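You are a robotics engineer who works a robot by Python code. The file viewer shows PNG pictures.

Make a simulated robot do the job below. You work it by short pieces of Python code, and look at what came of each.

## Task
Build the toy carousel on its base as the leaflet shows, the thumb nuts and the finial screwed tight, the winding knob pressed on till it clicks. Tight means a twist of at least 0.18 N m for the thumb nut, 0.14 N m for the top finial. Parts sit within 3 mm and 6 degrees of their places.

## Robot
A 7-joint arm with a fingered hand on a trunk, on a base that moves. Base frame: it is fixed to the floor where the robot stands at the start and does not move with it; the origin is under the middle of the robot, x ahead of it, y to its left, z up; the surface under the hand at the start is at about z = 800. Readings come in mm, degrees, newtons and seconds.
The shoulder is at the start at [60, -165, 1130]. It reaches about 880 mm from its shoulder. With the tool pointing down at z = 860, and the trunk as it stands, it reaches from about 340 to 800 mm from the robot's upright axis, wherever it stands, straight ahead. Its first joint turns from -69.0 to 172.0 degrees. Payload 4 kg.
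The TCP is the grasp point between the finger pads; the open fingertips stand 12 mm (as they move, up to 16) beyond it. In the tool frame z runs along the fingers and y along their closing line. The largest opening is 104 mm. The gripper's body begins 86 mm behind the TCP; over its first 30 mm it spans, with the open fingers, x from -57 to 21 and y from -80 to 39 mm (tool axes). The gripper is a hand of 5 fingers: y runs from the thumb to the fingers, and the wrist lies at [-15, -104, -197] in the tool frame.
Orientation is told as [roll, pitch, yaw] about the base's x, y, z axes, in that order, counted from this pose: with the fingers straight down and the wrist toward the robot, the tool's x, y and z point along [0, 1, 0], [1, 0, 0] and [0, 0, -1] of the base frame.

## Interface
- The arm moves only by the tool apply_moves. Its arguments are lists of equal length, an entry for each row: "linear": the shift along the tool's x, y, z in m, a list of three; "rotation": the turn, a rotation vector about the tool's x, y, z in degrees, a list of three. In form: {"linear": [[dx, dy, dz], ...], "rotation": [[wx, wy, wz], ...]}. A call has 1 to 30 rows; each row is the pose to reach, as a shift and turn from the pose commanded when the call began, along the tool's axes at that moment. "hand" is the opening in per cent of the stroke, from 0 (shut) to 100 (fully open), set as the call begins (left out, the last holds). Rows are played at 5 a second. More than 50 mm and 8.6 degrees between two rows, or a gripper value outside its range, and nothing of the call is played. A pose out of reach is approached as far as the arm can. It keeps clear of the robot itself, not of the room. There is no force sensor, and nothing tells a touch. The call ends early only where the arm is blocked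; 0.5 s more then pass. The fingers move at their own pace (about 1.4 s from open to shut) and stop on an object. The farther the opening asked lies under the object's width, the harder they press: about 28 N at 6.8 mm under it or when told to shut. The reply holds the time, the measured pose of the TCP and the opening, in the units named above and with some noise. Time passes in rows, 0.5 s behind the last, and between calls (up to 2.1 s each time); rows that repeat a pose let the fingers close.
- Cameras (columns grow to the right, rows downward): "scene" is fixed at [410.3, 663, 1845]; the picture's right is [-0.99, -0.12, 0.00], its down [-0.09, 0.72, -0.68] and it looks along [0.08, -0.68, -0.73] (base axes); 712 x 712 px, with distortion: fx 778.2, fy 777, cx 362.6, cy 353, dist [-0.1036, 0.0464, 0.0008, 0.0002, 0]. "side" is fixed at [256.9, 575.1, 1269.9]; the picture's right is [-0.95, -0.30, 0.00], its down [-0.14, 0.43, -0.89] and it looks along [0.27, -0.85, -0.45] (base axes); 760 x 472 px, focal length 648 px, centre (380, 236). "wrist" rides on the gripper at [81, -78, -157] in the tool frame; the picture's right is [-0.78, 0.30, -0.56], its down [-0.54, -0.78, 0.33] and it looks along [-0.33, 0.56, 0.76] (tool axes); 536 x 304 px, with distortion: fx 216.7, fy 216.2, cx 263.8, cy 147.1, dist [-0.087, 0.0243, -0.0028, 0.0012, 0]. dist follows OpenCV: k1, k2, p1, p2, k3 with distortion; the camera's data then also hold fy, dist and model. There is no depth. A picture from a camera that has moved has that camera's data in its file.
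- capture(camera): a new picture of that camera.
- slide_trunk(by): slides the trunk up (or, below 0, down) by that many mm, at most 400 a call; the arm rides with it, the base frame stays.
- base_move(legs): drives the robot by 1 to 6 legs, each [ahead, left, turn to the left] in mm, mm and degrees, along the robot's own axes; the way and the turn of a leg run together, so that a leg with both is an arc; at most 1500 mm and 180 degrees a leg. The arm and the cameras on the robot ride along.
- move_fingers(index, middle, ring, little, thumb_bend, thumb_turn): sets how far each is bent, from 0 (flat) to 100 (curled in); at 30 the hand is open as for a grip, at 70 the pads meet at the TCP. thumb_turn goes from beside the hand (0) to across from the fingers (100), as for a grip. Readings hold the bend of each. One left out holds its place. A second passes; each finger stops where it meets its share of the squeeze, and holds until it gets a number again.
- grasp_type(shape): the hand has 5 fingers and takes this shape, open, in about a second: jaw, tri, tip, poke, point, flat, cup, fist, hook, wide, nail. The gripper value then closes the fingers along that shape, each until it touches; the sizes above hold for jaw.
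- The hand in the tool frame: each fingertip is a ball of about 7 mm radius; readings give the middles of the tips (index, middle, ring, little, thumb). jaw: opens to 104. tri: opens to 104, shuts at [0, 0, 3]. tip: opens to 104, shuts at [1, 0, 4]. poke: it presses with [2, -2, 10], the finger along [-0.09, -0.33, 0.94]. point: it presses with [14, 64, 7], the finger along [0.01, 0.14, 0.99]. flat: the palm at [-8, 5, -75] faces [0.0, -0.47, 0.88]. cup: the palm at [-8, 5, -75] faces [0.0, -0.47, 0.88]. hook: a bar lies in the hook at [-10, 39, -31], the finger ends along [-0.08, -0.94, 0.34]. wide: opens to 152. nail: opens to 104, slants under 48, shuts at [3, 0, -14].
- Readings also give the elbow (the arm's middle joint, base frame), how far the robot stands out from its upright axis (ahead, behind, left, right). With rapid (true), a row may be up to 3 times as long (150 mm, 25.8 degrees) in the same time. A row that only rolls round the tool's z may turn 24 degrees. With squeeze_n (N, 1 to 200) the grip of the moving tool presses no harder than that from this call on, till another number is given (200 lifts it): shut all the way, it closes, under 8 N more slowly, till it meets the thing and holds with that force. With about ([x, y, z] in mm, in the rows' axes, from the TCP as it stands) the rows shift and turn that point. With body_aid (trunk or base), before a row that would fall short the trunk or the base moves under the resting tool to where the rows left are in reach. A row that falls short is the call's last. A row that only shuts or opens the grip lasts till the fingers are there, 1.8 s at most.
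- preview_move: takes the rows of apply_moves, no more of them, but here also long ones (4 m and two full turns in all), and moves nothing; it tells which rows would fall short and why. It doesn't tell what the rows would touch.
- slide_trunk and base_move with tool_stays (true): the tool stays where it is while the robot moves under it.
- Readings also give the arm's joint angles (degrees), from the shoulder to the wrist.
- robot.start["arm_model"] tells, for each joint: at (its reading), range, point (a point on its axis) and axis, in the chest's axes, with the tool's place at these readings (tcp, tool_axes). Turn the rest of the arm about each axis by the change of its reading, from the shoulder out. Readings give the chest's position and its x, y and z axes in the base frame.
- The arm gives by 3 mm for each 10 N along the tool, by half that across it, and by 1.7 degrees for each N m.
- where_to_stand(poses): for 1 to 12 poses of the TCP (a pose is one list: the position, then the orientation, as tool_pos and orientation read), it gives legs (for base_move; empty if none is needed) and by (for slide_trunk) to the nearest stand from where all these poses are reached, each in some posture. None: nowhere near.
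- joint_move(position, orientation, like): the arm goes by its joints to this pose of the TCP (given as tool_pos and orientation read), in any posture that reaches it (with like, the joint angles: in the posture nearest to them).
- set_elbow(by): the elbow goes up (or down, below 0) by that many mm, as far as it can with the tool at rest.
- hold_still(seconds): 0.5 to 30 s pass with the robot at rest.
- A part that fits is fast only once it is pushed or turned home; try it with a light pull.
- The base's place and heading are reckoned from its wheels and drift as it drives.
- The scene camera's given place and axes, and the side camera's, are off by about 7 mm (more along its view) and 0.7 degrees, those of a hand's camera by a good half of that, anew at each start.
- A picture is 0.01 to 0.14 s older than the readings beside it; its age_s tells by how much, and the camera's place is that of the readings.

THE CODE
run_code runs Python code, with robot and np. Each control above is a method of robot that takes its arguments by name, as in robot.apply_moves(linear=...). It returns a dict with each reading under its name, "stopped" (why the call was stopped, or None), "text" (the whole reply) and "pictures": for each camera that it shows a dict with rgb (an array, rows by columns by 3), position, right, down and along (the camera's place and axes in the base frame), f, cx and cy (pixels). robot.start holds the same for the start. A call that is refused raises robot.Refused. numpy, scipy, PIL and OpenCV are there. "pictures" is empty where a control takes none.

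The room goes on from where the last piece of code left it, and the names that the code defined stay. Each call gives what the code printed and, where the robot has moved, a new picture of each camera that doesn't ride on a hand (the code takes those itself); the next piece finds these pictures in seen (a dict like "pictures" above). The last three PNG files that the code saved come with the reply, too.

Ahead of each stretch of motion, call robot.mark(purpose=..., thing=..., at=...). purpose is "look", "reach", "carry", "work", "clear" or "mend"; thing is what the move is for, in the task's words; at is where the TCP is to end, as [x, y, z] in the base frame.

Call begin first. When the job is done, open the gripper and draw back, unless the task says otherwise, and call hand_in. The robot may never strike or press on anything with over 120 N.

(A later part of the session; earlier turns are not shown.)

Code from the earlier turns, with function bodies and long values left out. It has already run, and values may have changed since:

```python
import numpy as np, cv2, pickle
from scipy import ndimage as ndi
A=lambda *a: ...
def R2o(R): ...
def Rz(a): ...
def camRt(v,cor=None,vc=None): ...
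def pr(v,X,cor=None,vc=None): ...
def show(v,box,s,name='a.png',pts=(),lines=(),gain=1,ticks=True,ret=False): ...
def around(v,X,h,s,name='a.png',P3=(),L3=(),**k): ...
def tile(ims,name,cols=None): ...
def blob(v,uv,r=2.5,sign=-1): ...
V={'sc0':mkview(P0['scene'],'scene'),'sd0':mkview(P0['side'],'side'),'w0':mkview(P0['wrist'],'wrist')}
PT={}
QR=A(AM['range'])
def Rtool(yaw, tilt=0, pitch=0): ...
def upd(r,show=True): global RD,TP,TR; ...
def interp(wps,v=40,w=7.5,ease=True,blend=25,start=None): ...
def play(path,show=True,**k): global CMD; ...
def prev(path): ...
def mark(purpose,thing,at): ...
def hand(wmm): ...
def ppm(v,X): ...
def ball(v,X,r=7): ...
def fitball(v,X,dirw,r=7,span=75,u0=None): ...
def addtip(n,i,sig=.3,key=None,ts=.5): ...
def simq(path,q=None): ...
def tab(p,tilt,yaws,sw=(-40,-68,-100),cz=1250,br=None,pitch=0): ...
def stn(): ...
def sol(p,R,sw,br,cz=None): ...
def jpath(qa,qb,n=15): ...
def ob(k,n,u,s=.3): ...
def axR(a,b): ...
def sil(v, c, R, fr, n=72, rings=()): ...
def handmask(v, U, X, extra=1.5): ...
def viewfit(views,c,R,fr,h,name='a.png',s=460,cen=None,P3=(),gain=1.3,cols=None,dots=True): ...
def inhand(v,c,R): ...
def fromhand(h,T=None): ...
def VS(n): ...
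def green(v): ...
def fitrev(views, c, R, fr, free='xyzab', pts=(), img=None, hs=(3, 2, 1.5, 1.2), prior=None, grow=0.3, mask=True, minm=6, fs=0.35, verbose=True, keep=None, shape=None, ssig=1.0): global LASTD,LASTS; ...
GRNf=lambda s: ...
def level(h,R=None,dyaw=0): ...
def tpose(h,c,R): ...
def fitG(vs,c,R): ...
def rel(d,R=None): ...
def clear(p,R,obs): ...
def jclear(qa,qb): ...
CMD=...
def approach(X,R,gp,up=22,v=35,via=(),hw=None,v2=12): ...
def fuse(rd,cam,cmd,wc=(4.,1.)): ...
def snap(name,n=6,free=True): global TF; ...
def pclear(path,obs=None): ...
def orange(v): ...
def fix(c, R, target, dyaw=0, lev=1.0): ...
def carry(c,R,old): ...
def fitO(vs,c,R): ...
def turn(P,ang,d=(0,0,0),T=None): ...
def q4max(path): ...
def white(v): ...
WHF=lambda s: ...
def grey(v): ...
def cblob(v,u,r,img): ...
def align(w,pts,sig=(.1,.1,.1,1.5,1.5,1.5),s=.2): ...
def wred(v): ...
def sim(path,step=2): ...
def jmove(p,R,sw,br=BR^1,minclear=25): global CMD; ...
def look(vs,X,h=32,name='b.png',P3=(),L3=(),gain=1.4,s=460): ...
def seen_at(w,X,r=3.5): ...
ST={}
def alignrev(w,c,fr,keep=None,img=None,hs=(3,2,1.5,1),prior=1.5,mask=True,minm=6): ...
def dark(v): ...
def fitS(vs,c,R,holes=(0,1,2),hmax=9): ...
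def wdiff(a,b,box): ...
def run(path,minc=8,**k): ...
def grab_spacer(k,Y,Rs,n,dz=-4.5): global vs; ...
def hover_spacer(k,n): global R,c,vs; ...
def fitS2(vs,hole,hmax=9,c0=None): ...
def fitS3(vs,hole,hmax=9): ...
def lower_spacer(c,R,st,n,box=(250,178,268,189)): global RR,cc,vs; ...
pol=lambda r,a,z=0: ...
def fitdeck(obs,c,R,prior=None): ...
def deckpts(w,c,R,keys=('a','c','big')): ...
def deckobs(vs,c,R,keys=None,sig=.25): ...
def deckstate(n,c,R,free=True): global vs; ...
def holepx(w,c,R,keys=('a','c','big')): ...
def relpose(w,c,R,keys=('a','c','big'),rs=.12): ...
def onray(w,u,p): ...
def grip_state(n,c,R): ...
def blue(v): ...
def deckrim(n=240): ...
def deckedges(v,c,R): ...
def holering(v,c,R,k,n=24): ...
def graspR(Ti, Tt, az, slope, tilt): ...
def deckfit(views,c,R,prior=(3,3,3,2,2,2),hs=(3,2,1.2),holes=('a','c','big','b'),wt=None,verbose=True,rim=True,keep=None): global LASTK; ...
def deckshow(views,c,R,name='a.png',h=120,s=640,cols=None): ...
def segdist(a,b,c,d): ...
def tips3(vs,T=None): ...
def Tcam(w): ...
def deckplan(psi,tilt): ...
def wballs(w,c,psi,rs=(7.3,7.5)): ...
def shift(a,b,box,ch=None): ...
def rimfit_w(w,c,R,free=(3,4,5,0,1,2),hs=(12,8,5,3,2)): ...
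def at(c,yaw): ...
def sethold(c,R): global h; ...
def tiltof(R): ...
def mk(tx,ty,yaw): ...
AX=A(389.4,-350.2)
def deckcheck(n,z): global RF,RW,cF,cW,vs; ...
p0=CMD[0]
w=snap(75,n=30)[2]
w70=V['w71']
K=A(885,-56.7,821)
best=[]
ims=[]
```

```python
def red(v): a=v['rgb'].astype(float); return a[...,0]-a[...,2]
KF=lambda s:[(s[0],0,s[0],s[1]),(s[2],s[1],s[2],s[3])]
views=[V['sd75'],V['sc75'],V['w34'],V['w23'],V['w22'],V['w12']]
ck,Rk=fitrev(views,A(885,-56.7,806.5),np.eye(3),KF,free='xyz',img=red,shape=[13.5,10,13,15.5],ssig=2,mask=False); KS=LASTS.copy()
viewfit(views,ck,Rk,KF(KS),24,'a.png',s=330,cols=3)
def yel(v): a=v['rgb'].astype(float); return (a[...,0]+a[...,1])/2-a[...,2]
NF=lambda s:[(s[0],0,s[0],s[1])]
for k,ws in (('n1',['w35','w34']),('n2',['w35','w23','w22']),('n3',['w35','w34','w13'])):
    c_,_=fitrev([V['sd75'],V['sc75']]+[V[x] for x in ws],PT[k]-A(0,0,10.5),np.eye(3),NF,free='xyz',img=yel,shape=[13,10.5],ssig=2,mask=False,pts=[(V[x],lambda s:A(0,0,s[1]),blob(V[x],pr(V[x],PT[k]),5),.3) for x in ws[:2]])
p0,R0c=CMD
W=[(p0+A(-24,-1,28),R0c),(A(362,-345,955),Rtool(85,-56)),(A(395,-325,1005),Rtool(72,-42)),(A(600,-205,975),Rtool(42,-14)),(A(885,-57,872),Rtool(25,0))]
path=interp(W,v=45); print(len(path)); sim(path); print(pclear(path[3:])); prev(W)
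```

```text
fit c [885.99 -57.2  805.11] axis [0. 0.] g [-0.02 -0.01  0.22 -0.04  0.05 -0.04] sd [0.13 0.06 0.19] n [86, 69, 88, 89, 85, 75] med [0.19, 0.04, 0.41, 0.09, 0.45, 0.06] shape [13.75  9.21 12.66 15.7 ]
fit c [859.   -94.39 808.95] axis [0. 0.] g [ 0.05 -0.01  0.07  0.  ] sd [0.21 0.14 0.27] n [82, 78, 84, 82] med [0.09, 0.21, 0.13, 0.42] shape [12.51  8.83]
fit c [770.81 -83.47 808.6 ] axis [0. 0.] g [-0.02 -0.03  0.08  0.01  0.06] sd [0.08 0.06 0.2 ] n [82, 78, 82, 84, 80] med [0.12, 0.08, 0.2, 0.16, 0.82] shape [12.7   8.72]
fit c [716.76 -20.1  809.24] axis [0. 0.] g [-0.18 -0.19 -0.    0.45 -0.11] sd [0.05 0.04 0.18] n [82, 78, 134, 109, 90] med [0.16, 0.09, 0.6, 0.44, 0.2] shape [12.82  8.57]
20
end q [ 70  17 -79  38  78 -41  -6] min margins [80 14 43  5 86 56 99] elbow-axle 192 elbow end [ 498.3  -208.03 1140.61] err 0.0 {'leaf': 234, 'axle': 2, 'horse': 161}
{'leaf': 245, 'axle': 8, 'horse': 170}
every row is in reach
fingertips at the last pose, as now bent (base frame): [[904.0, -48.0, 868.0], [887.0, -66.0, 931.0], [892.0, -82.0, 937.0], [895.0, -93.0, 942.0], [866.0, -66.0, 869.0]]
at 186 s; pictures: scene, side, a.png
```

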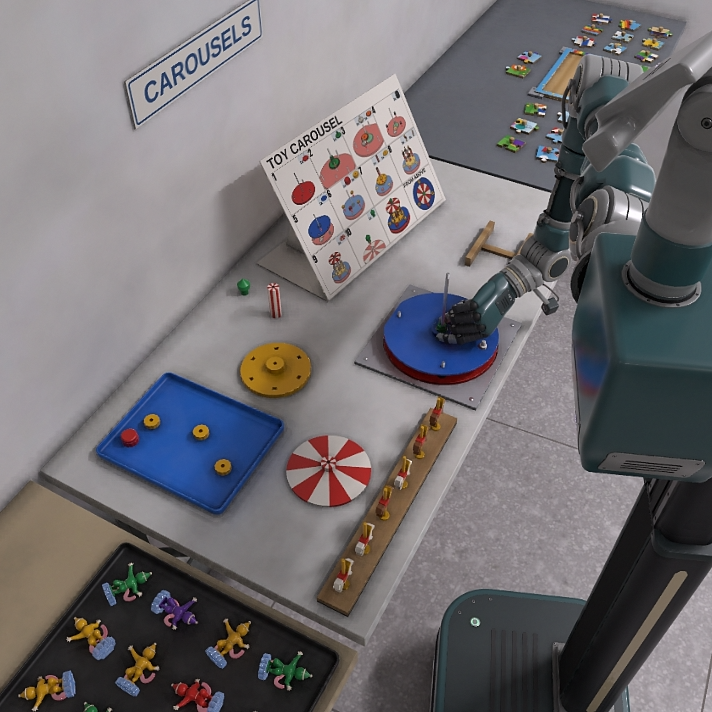

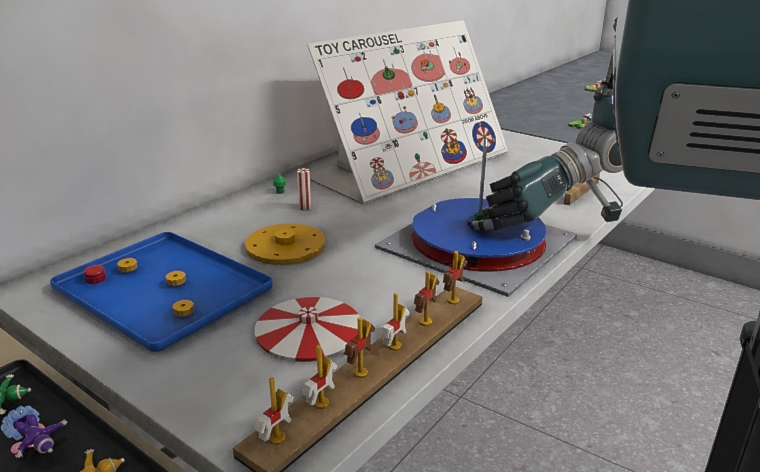

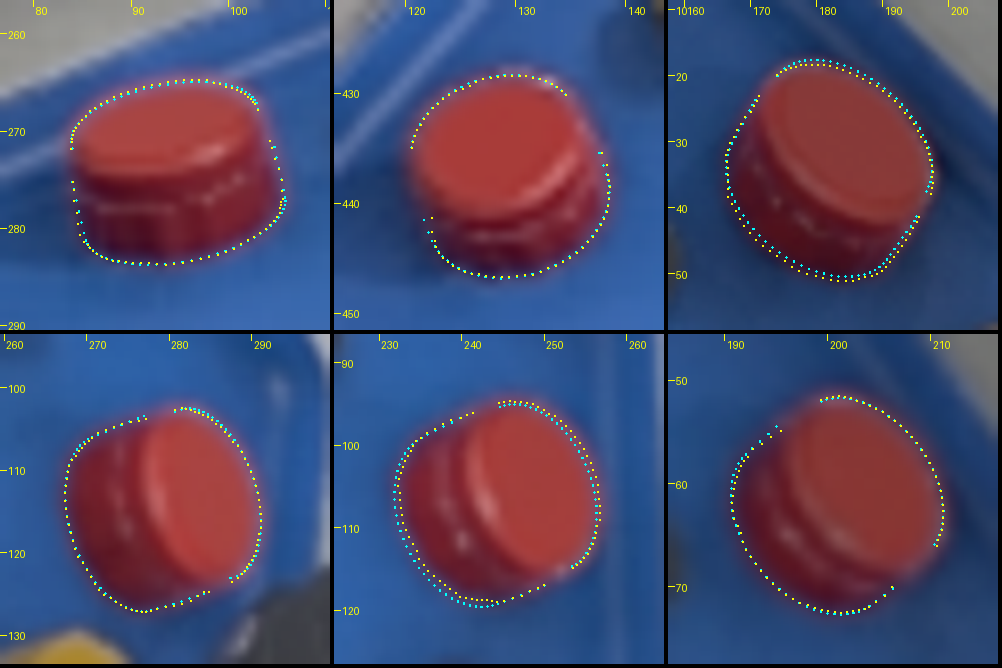

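```python
KN=ck.copy()
W=[(p0+A(-34,-2,30),R0c),(A(352,-352,960),Rtool(88,-58)),(A(385,-352,1015),Rtool(88,-52)),(A(480,-315,1015),Rtool(75,-32)),(A(660,-215,965),Rtool(45,-8)),(A(886,-57,868),Rtool(25,0))]
path=interp(W,v=45); print(len(path)); sim(path); print(pclear(path[3:]),q4max(path)); 
sim(interp(W+[(A(886,-57,819),Rtool(25,0))],v=45))
for y in (0,25,50,70): print(y,pclear([(A(313.4,-322.3,850),Rtool(y,0))]),q4max([(A(313.4,-322.3,880),Rtool(y,0))]))
```

```text
21
end q [-63 147  28  86 -43   8 170] min margins [ 3  0 42 16 91 55  2] elbow-axle 396 elbow end [ 452.41 -303.46 1369.14] err 172.9 {'leaf': 209, 'axle': 5, 'horse': 161}
{'leaf': 209, 'axle': 14, 'horse': 184} (128, 639)
end q [-64 147  26  88 -44   6 170] min margins [ 2  0 42 16 91 55  2] elbow-axle 396 elbow end [ 453.49 -304.97 1364.32] err 202.7 {'leaf': 209, 'axle': 5, 'horse': 161}
0 {'leaf': 272, 'axle': 25, 'horse': 163} (138, 275)
25 {'leaf': 269, 'axle': 14, 'horse': 150} (131, 311)
50 {'leaf': 275, 'axle': 20, 'horse': 144} (125, 343)
70 {'leaf': 285, 'axle': 34, 'horse': 143} (121, 363)
at 186 s; pictures: none, as the robot has not moved
```

```python
path=interp(W,v=45); r=simq(path); print(type(r),len(r)); 
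Q=A(r[0]) if isinstance(r,tuple) else A(r)
print(np.round(Q[::max(1,len(Q)//20)]).astype(int) if Q.ndim==2 else Q.shape)
print([type(x) for x in r] if isinstance(r,tuple) else '')
prev(W)
print(QR)
```

```text
<class 'list'> 21
Traceback (most recent call last):
  File "code135", line 2, in <module>
    Q=A(r[0]) if isinstance(r,tuple) else A(r)
                                          ~^^^
ValueError: setting an array element with a sequence. The requested array has an inhomogeneous shape after 2 dimensions. The detected shape was (21, 3) + inhomogeneous part.
at 186 s; pictures: none, as the robot has not moved
```

```python
print(r[0]); print(QR)
for x,(p,R) in zip(r,path): print(np.round(p).astype(int),np.round(R2o(R)).astype(int),np.round(x[0]).astype(int),np.round(x[1],1),np.round(x[2],1))
prev(W)
```

```text
(array([  19.33,   99.22, -104.41,  105.25,   50.76,   59.28,  -73.15]), np.float64(0.0009140822276676626), array([ 170.16, -464.42, 1282.31]))
[[ -66.  170.]
 [ -23.  147.]
 [-147.  147.]
 [   2.  144.]
 [-164.  164.]
 [-115.  115.]
 [-172.  172.]]
[ 370 -351  856] [-61   0  87] [  19   99 -104  105   51   59  -73] 0.0 [ 170.2 -464.4 1282.3]
[ 352 -352  891] [-60   0  87] [  18  106 -105  110   48   60  -72] 0.0 [ 158.  -458.  1320.2]
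[ 352 -352  934] [-59   0  88] [  18  114 -101  116   45   58  -66] 0.0 [ 145.7 -443.6 1366.3]
[ 361 -352  975] [-56   0  88] [ 16 122 -95 121  42  56 -58] 0.0 [ 139.7 -423.4 1409.7]
[ 383 -352 1012] [-52   0  88] [ 12 130 -86 124  40  54 -47] 0.0 [ 144.4 -400.4 1448.1]
[ 411 -342 1015] [-47   0  84] [  9 131 -77 127  44  46 -38] 0.0 [ 157.4 -394.1 1458.9]
[ 440 -331 1015] [-40  -1  81] [  5 132 -66 128  47  38 -29] 0.0 [ 175.7 -390.5 1465.1]
[ 468 -320 1015] [-34   0  77] [ -1 133 -55 128  50  32 -18] 0.0 [ 201.4 -385.6 1470.9]
[ 500 -304 1009] [-29  -1  72] [ -7 132 -44 127  54  25  -9] 0.0 [ 228.9 -386.5 1466.2]
[ 534 -285 1000] [-25  -1  66] [-15 131 -32 125  58  18  -2] 0.0 [ 257.4 -390.8 1453.1]
[ 568 -266  991] [-20  -2  60] [-24 131 -20 122  63  13   5] 0.0 [ 292.  -387.7 1441.7]
[ 602 -247  981] [-16  -1  55] [-34 134  -9 117  68  10  13] 0.0 [ 332.5 -372.6 1435.3]
[ 635 -229  972] [-11  -1  49] [-42 141  -4 111  73  11  22] 0.0 [ 377.6 -340.  1434.9]
[ 669 -209  961] [-8  0 44] [-49 145   3 105  63   9  41] 0.0 [ 407.6 -322.6 1420.1]
[ 703 -185  947] [-7  0 41] [-55 147  10  98  56   6  53] 0.0 [ 432.7 -310.2 1398. ]
[ 736 -162  932] [-5  0 38] [-63 147  19  91  -6   4 118] 0.0 [ 451.6 -305.9 1367.3]
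[ 769 -139  918] [-4  0 35] [-63 147  21  92 -55   2 170] 36.0 [ 451.8 -305.3 1367.7]
[ 803 -115  904] [-3  0 32] [-63 147  22  91 -52   1 170] 73.5 [ 451.9 -304.9 1367.9]
[836 -92 889] [-2  0 29] [-63 147  24  90 -49   0 170] 111.6 [ 452.  -304.6 1368.2]
[869 -69 875] [-1  0 26] [-63 147  28  87 -45   8 170] 153.3 [ 452.4 -303.6 1369. ]
[886 -57 868] [ 0  0 25] [-63 147  28  86 -43   8 170] 172.9 [ 452.4 -303.5 1369.1]
would fall short: row 6 (row 6: joint 1, 2 at its end (1 is at the shoulder); short by 170.0 mm and 13.0 degrees; another posture of the arm reaches the last pose; with body_aid the robot looks for a place from which the rows are in reach)
fingertips at the last pose, as now bent (base frame): [[905.0, -48.0, 864.0], [888.0, -66.0, 927.0], [893.0, -82.0, 933.0], [896.0, -93.0, 938.0], [867.0, -66.0, 865.0]]
at 186 s; pictures: scene, side
```

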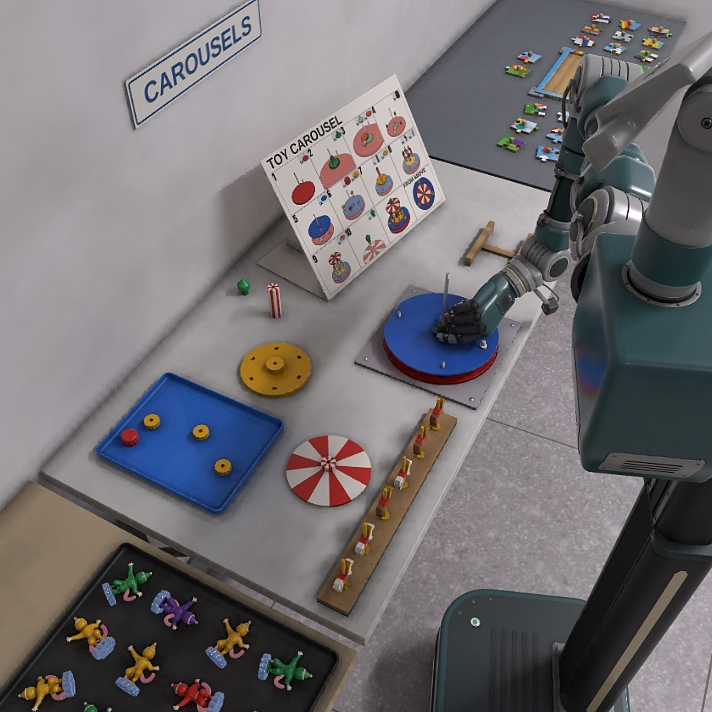

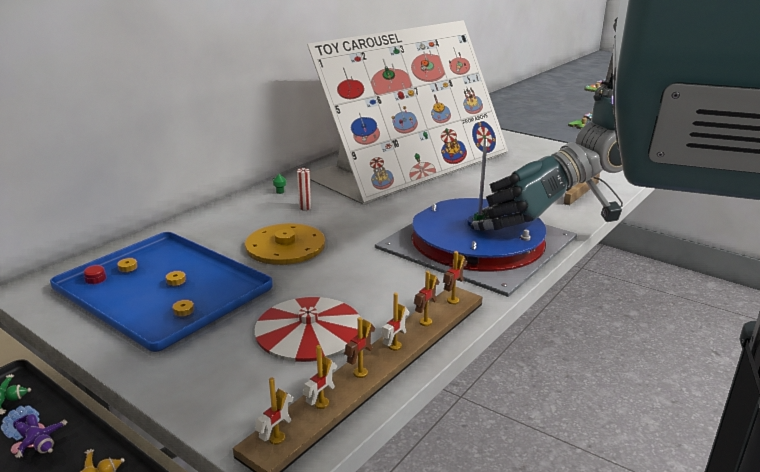

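```python
import time
def score(path,skip=0,q=None):
    r=simq(path,q); Q=A([x[0] for x in r]); e=max(x[1] for x in r); M=np.minimum(Q-QR[:,0],QR[:,1]-Q).min(0); El=A([x[2] for x in r])
    pc=pclear(path[skip:]); dq=np.abs(np.diff(Q,axis=0)).max(); ea=np.linalg.norm(El-A(389.4,-350.2,973),axis=1).min()
    return dict(e=e,m=M.min(),M=M,ax=pc['axle'],horse=pc['horse'],leaf=pc['leaf'],dq=dq,ea=ea,n=len(path),q=Q[-1],ez=El[:,2].max())
rng=np.random.default_rng(0); W1=(p0+A(-34,-2,30),R0c); WE=(A(886,-57,868),Rtool(25,0)); best=[]; t0=time.time()
def cand(x): return [(A(x[0],x[1],x[2]),Rtool(x[3],x[4])),(A(x[5],x[6],x[7]),Rtool(x[8],x[9])),(A(x[10],x[11],x[12]),Rtool(x[13],x[14])),WE]
x0=A(352,-335,950,85,-52, 395,-305,995,72,-38, 600,-200,960,42,-12); sg=A(10,15,20,8,6, 15,25,15,12,10, 30,30,20,12,8)
def cost(x):
    path=interp([W1],v=45)+interp(cand(x),v=45,start=W1); s=score(path,2)
    return (max(0,10-s['m'])*3+max(0,16-s['ax'])*2+s['e']*5+max(0,s['dq']-18)+max(0,170-s['ea'])*.3+s['n']*.5),s
xb=x0; cb_,sb=cost(x0)
while time.time()-t0<40:
    x=xb+sg*rng.normal(size=15)*(rng.random(15)<.4); c_,s=cost(x)
    if c_<cb_: xb,cb_,sb=x,c_,s
print(np.round(xb),cb_,sb); prev([W1]+cand(xb))
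```

```text
[ 349. -349. 1014.   97.  -55.  429. -340.  995.   76.  -49.  587. -200.  958.   38.   -2.] 16.24870140952647 {'e': np.float64(0.0496069521779551), 'm': np.float64(10.097599788753286), 'M': array([78.26, 17.75, 41.21, 10.1 , 87.77, 53.64, 97.92]), 'ax': 19, 'horse': 165, 'leaf': 235, 'dq': np.float64(16.99164715908407), 'ea': np.float64(159.9977778378777), 'n': 26, 'q': array([ 66.58,  15.85, -69.03,  37.04,  70.4 , -43.73,  -8.43]), 'ez': np.float64(1445.8270234004508)}
every row is in reach
fingertips at the last pose, as now bent (base frame): [[905.0, -48.0, 864.0], [888.0, -66.0, 927.0], [893.0, -82.0, 933.0], [896.0, -93.0, 938.0], [867.0, -66.0, 865.0]]
at 186 s; pictures: scene, side
```

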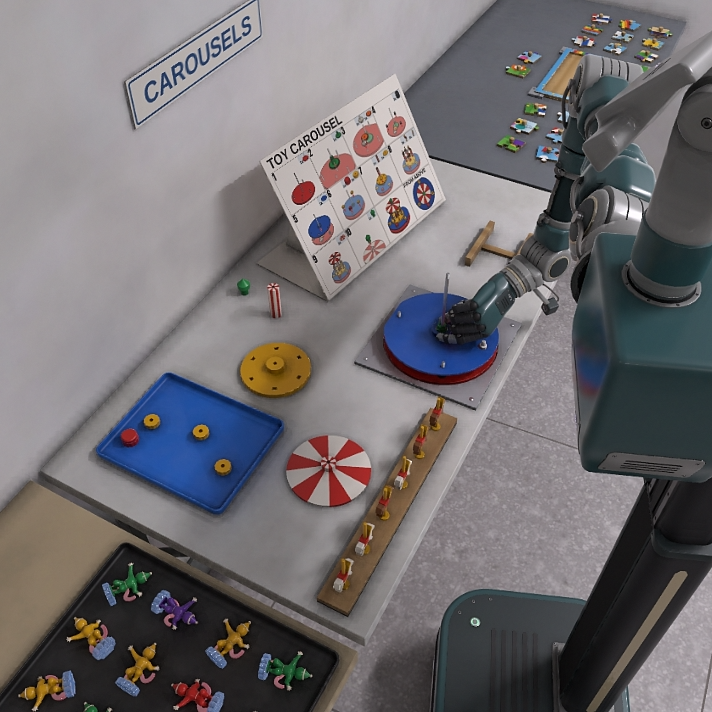

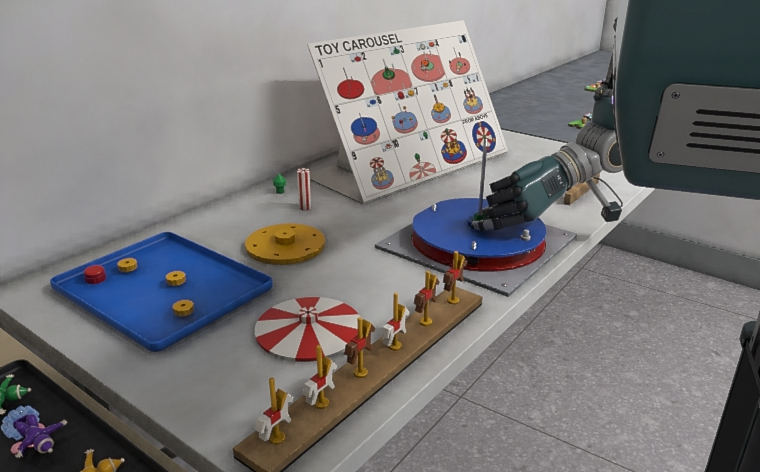

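```python
play([(CMD[0]+A(0,0,-1.0),CMD[1])])
mark('clear','deck',W1[0])
play([CMD],hand=hand(52))
play(interp([(CMD[0]+A(-3,0,8),CMD[1]),W1],v=14))
vs=snap(76,n=10); cW,RW=deckfit([vs[2]],A(*AX,832.6),Rz(160),prior=(2,2,2,1,1,.3),holes=()); cF,RF=deckfit(vs[:2],A(*AX,832.6),Rz(160),holes=('big',),prior=(3,3,3,3,3,3))
show(vs[2],(140,40,330,290),4.5,'a.png',gain=1.5)
look(vs[:2],A(*AX,835),h=125,name='b.png',s=720)
```

```text
t 186.6 pos [ 386.1 -351.   840.4] ori [-61.3  -0.6  87. ] err [-0.49 -0.52  0.03] [ 0.14 -0.27 -0.19] w 27.4 cz 1251.5 q [  20   96 -104  104   52   58  -73] 
t 188.4 pos [ 385.6 -350.8  840.2] ori [-61.1  -0.5  87. ] err [-0.99 -0.32 -0.17] [ 0.05 -0.06 -0.18] w 48.2 cz 1251.5 q [  20   96 -104  104   52   58  -73] 
t 189.9 pos [ 352.9 -353.7  871.2] ori [-61.1  -0.5  87. ] err [ 0.31 -1.22 -0.17] [ 0.05 -0.06 -0.18] w 51.8 cz 1251.4 q [  18  102 -106  108   50   61  -75] 
deck [ 391.06 -350.91  832.9 ] tilt [0.01 0.1 ] yaw 160.01 sd [0.74 0.24 0.35 0.09 0.19 0.3 ] g [-0.02  0.  ] [('wr', 'rim', 192, 0.17)]
deck [ 390.94 -350.65  833.35] tilt [-0.65 -0.7 ] yaw 160.58 sd [0.21 0.63 0.44 0.22 0.19 0.37] g [ 0.23  0.02  0.3  -0.05] [('si', 'rim', 137, 0.21), ('si', 'big', 27, 0.29), ('sc', 'rim', 99, 0.16), ('sc', 'big', 32, 0.29)]
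at 190 s; pictures: scene, side, a.png, b.png
```

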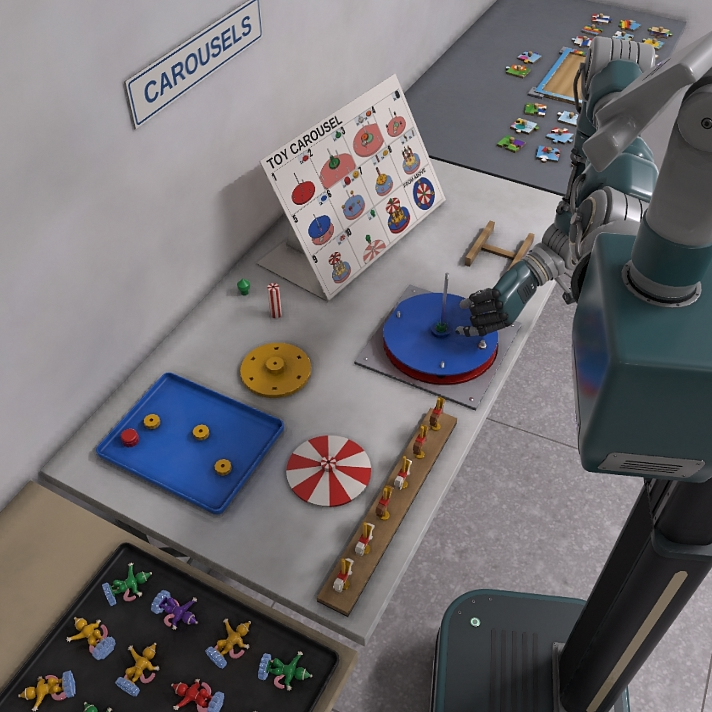

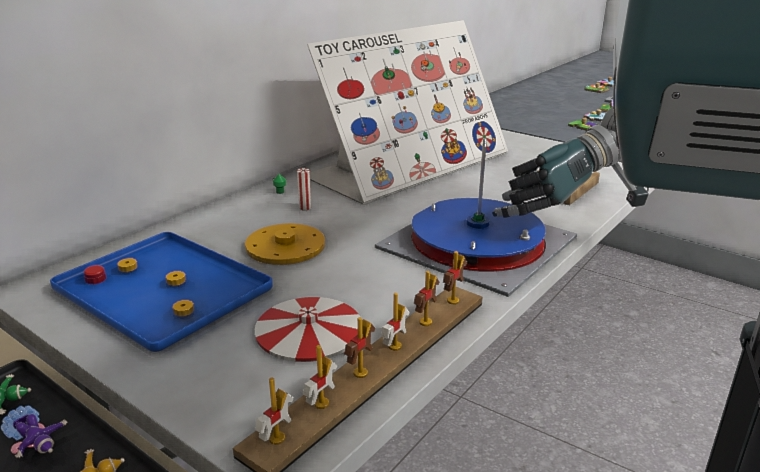

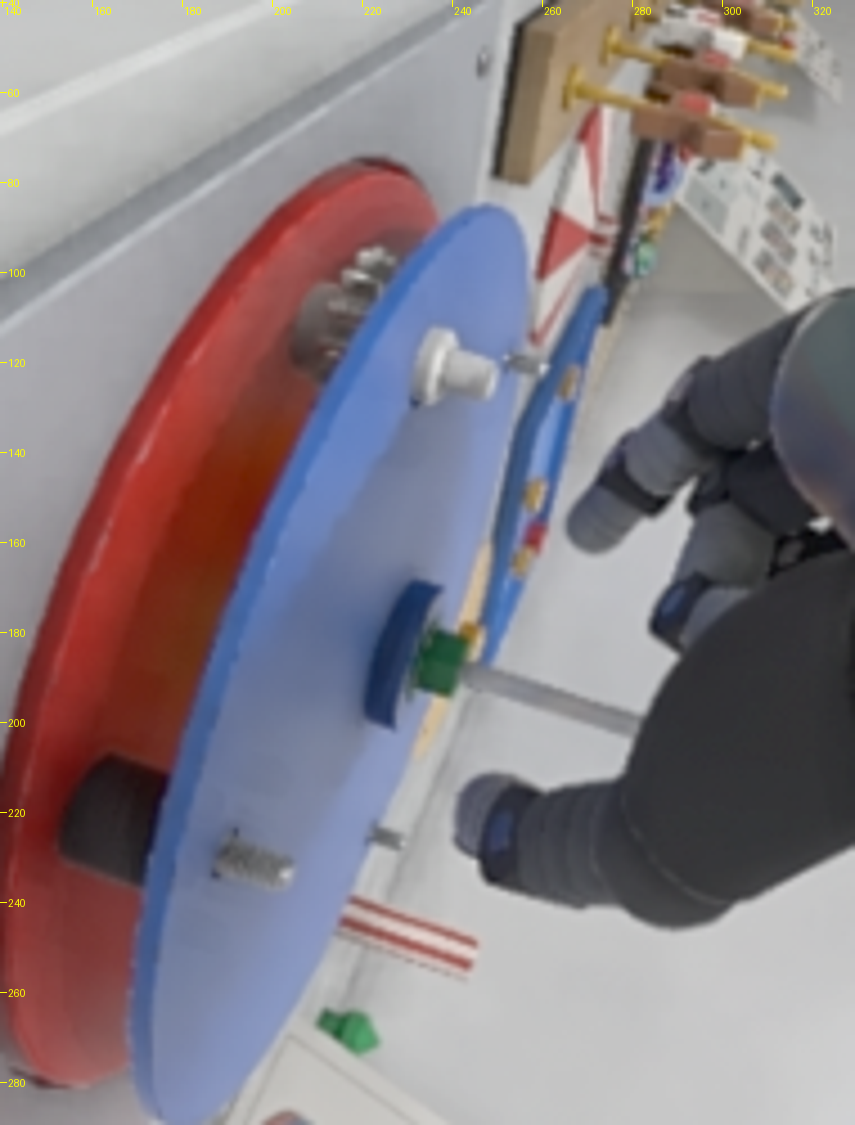

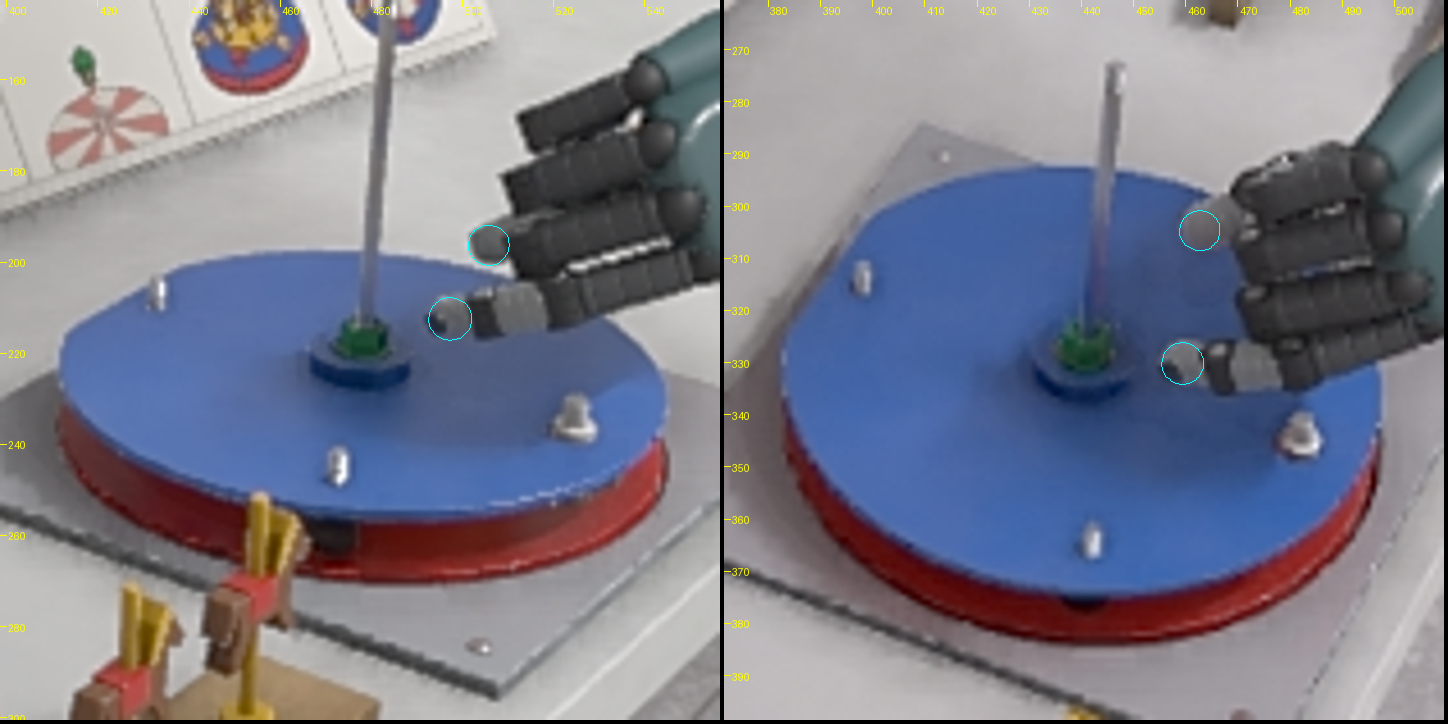

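```python
def sh2(a,b,X,h=6):
    u=pr(V[a],X); box=(int(u[0]-h),int(u[1]-h),int(u[0]+h+1),int(u[1]+h+1)); return shift(V[a],V[b],box)
for nm,X in dict(axle=A(*AX,968),stA=ST['stA']-A(0,0,3),stB=ST['stB']-A(0,0,3),rimL=A(492,-330,832),knob=KN+A(0,0,8),plat=PT['plat'],col=PT['col'],H6=PT['H6']).items():
    print(nm,[sh2(c+'75',c+'76',X) for c in ('sd','sc')],[sh2(c+'52',c+'76',X)[0] for c in ('sd','sc')])
for c,box in (('sd',(380,238,400,254)),('sd',(498,280,518,296)),('sc',(356,352,374,368)),('sc',(464,392,482,408))): print(c,box,shift(V[c+'52'],V[c+'76'],box),shift(V[c+'52'],V[c+'75'],box))
```

```text
axle [(array([-0.57, -0.03]), 0.5), (array([-0.62,  0.08]), 0.21)] [array([-0.58, -0.04]), array([-0.51,  0.09])]
stA [(array([-0.82, -0.02]), 0.23), (array([-0.83,  0.35]), 0.37)] [array([-0.74, -0.15]), array([-0.63,  0.48])]
stB [(array([-0.59, -0.17]), 0.36), (array([-0.64,  0.25]), 0.36)] [array([-0.6 , -0.69]), array([-0.62, -0.25])]
rimL [(array([-0.85,  0.36]), 0.19), (array([-0.6 ,  0.47]), 0.41)] [array([-8.59,  5.03]), array([-3.82, 14.61])]
knob [(array([ 0.02, -0.  ]), 0.05), (array([-0.01,  0.01]), 0.03)] [array([ 0.01, -0.  ]), array([-0.01,  0.  ])]
plat [(array([0.04, 0.01]), 0.13), (array([0.  , 0.02]), 0.07)] [array([-0.19, -0.02]), array([-0.02,  0.03])]
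col [(array([-0.  ,  0.01]), 0.07), (array([-0.,  0.]), 0.07)] [array([ 0., -0.]), array([ 0.01, -0.  ])]
H6 [(array([ 0.03, -0.02]), 0.05), (array([-0.01, -0.  ]), 0.02)] [array([ 0.04, -0.15]), array([0.01, 0.03])]
sd (380, 238, 400, 254) (array([-0.19, -0.1 ]), 0.33) (array([-0.17, -0.09]), 0.29)
sd (498, 280, 518, 296) (array([ 0.02, -0.01]), 0.09) (array([ 0.02, -0.  ]), 0.1)
sc (356, 352, 374, 368) (array([-0.08,  0.01]), 0.27) (array([-0.08,  0.  ]), 0.25)
sc (464, 392, 482, 408) (array([0.03, 0.02]), 0.16) (array([0.02, 0.02]), 0.16)
at 190 s; pictures: none, as the robot has not moved
```

```python
X=A(*AX,811); best=[]
for n,v in V.items():
    if v['cam']!='wrist': continue
    u=pr(v,X); d=(X-camRt(v)[1])@camRt(v)[0][:,2]
    if d>50 and 40<u[0]<330 and 30<u[1]<270: best.append((n,round(d)))
print(best)
for a in ('0','1','20','40','52','64','70','73','74','75','76'):
    if 'sd'+a in V: print(a,[sh2(c+'52',c+a,A(*AX,968))[0] for c in ('sd','sc')])
k0=[k for k in V if k.startswith('sd')][0][2:]
tile([around(V['sd'+k0],X,(110,75),6,ret=True,gain=1.3)],'a.png')
tile([around(V['sc'+k0],X,(95,80),6,ret=True,gain=1.3)],'b.png')
tile([show(V[n],(0,0,536,304),1.5,ret=True,gain=1.3) for n in ('w69','w70','w76',best[0][0])],'c.png',2)
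```

```text
[('w6', 351), ('w7', 349), ('w8', 326), ('w9', 218), ('w10', 214), ('w11', 269), ('w17', 249), ('w18', 241), ('w19', 234), ('w20', 231), ('w21', 272), ('w24', 280), ('w25', 271), ('w26', 267), ('w27', 275), ('w31', 250), ('w32', 235), ('w33', 217), ('w36', 273), ('w37', 258), ('w38', 252), ('w39', 234), ('w42', 200), ('w43', 187), ('w44', 166), ('w45', 229), ('w69', 212), ('w70', 202), ('w71', 202), ('w72', 199), ('w73', 198), ('w74', 197), ('w75', 197), ('w76', 230)]
0 [array([0.04, 0.04]), array([0.14, 0.98])]
1 [array([0.02, 0.01]), array([0.11, 0.27])]
20 [array([0.1 , 0.06]), array([0.31, 0.74])]
40 [array([-0.25, -0.03]), array([-0.22, -0.02])]
52 [array([-0.,  0.]), array([-0.,  0.])]
64 [array([0.07, 0.04]), array([0.02, 0.21])]
70 [array([ 0.02, -0.  ]), array([0.14, 0.06])]
73 [array([ 0.01, -0.01]), array([0.09, 0.02])]
74 [array([ 0.01, -0.  ]), array([0.09, 0.04])]
75 [array([ 0.02, -0.  ]), array([0.09, 0.04])]
76 [array([-0.58, -0.04]), array([-0.51,  0.09])]
at 190 s; pictures: a.png, b.png, c.png
```

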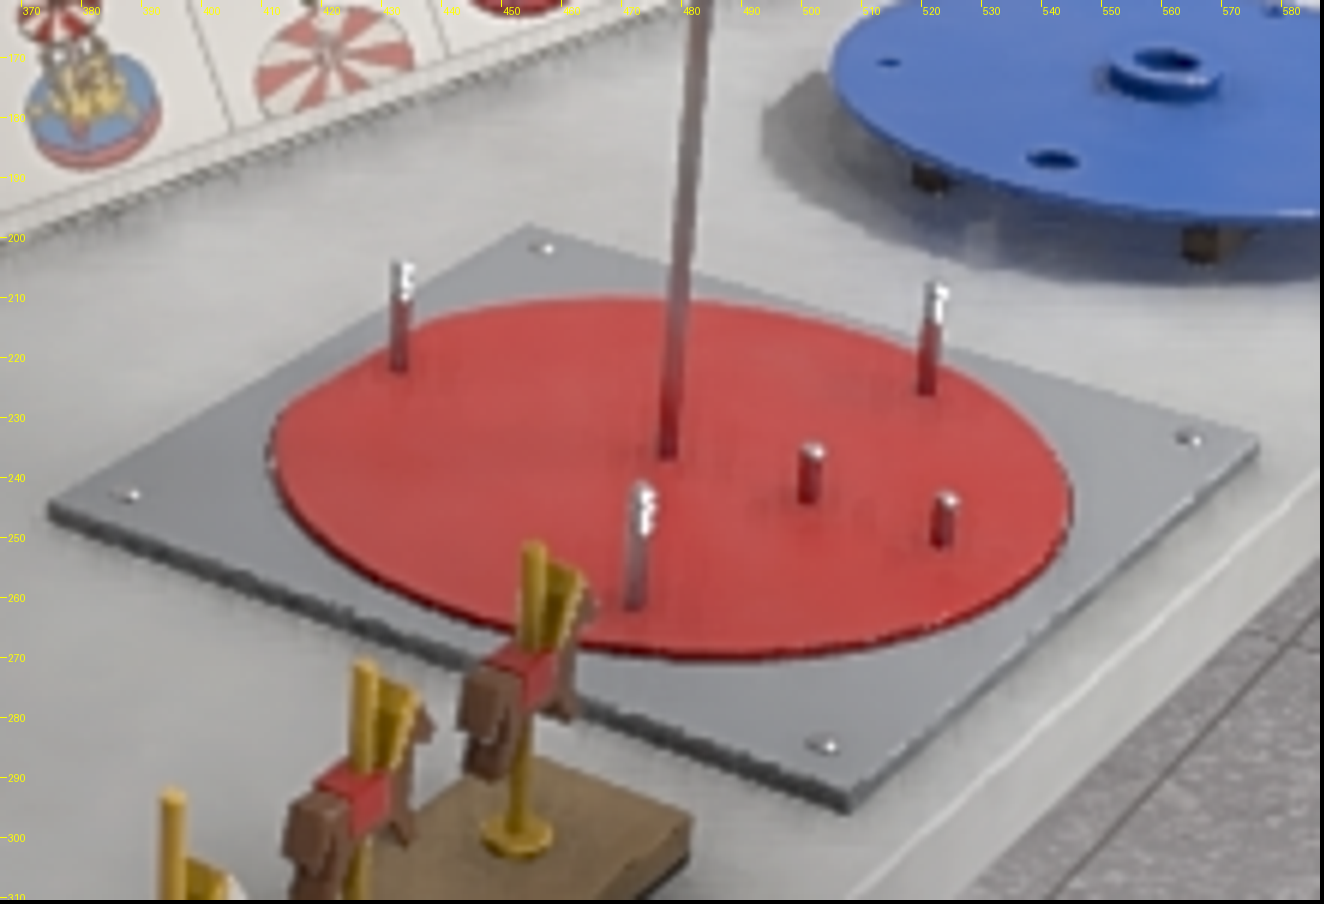

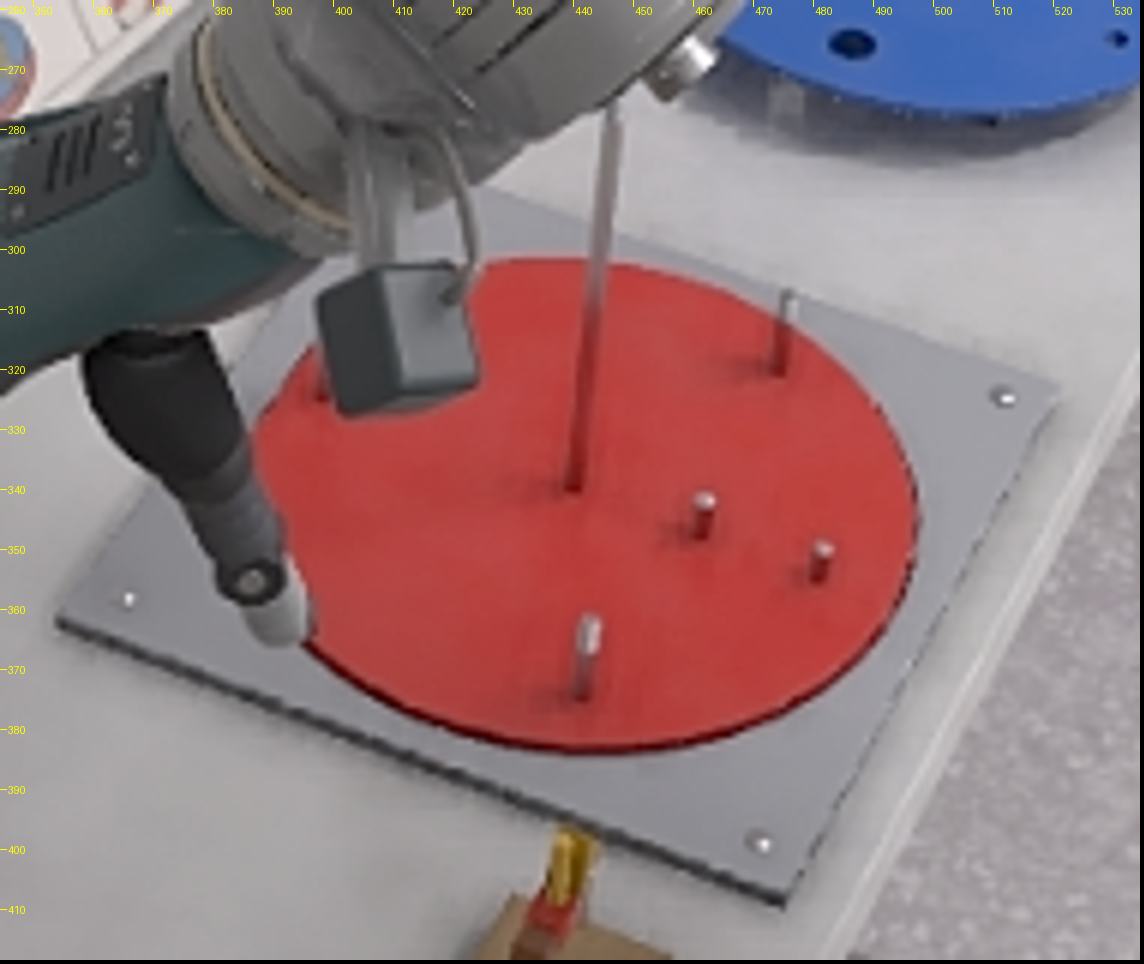

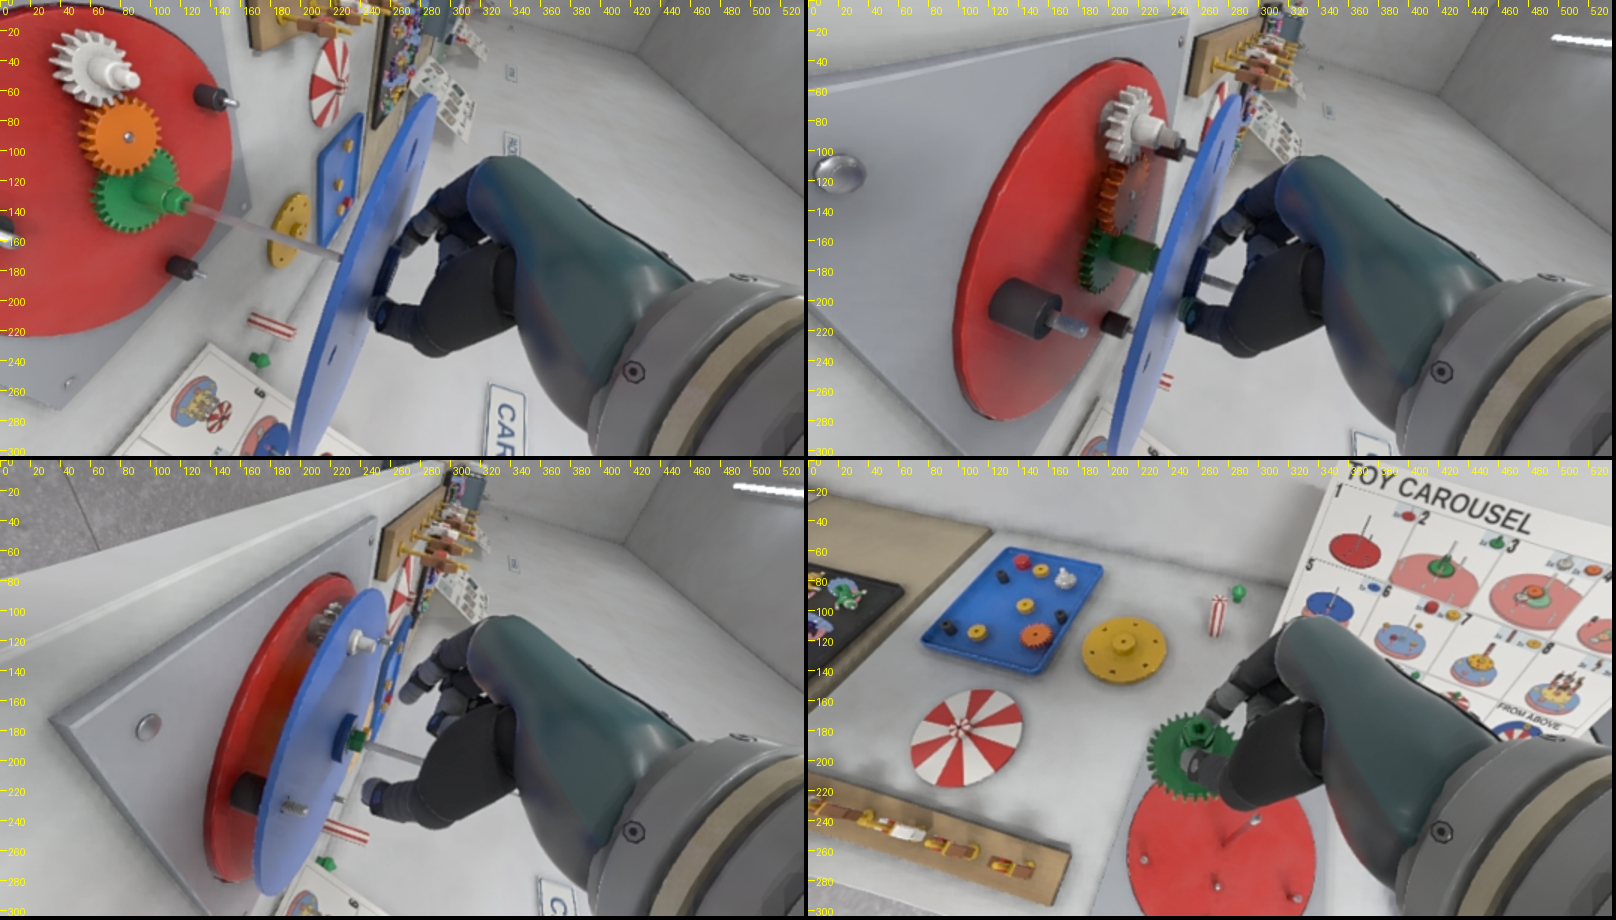

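```python
DB=A(1.15,.15,0)
mark('reach','winding knob',KN+A(0,0,15))
upd(robot.grasp_type(shape='tri')); print(RD['fingertips'])
path=interp(cand(xb),v=45); print(score(path))
run(path,hand=hand(42),squeeze_n=12); print(RD['fingertips'],RD['bend'])
vs=snap(77,n=10); w=vs[2]; print(w['T'][0]-CMD[0])
ck,Rk=fitrev(vs,KN,np.eye(3),KF(KS),free='xyz',img=red)
show(w,(130,70,380,280),5,'a.png',gain=1.5,pts=[pr(w,w['T'][0]+w['T'][1]@t) for t in w['tips']])
viewfit(vs,ck,Rk,KF(KS),60,'b.png',s=520)
```

```text
t 190.8 pos [ 353.1 -353.5  871. ] ori [-61.1  -0.6  87. ] err [ 0.51 -1.02 -0.37] [ 0.15 -0.07 -0.18] w 96.9 cz 1251.5 q [  18  102 -106  108   50   61  -75] 
[[7.9, 58.1, 2.1], [-8.9, 53.3, 4.0], [-25.0, -7.4, -55.7], [-35.8, -8.1, -61.6], [0.7, -58.5, 1.6]]
{'e': np.float64(0.04359931625968679), 'm': np.float64(10.090748110604693), 'M': array([ 77.99,  17.74,  43.62,  10.09,  87.5 ,  54.33, 101.47]), 'ax': 19, 'horse': 165, 'leaf': 235, 'dq': np.float64(16.878826785609785), 'ea': np.float64(160.7378675254232), 'n': 23, 'q': array([ 66.67,  15.84, -69.31,  36.98,  70.64, -43.65,  -8.42]), 'ez': np.float64(1446.0375498872645)}
end q [ 67  16 -69  37  71 -44  -8] min margins [ 78  18  44  10  87  54 101] elbow-axle 161 elbow end [ 494.91 -200.54 1126.87] err 0.0 {'leaf': 235, 'axle': 19, 'horse': 165}
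t 196.8 pos [887.3 -55.9 869.8] ori [ 0.   0.2 25. ] err [1.3 1.1 1.8] [-0.08  0.18  0.  ] w 41.1 cz 1250.4 q [ 66  17 -66  41  66 -46  -6] 
[[9.2, 28.4, 3.4], [-9.2, 28.6, 3.8], [-25.0, -7.4, -55.7], [-35.7, -7.1, -62.1], [0.6, -29.1, 2.5]] [54.0, 54.0, 95.0, 96.0, 54.0, 100.0]
[0.55 0.72 1.03]
fit c [886.39 -57.41 805.03] axis [0. 0.] g [ 0.01 -0.03 -0.05] sd [0.15 0.14 0.21] n [85, 69, 72] med [0.16, 0.11, 0.06]
at 197 s; pictures: scene, side, a.png, b.png
```

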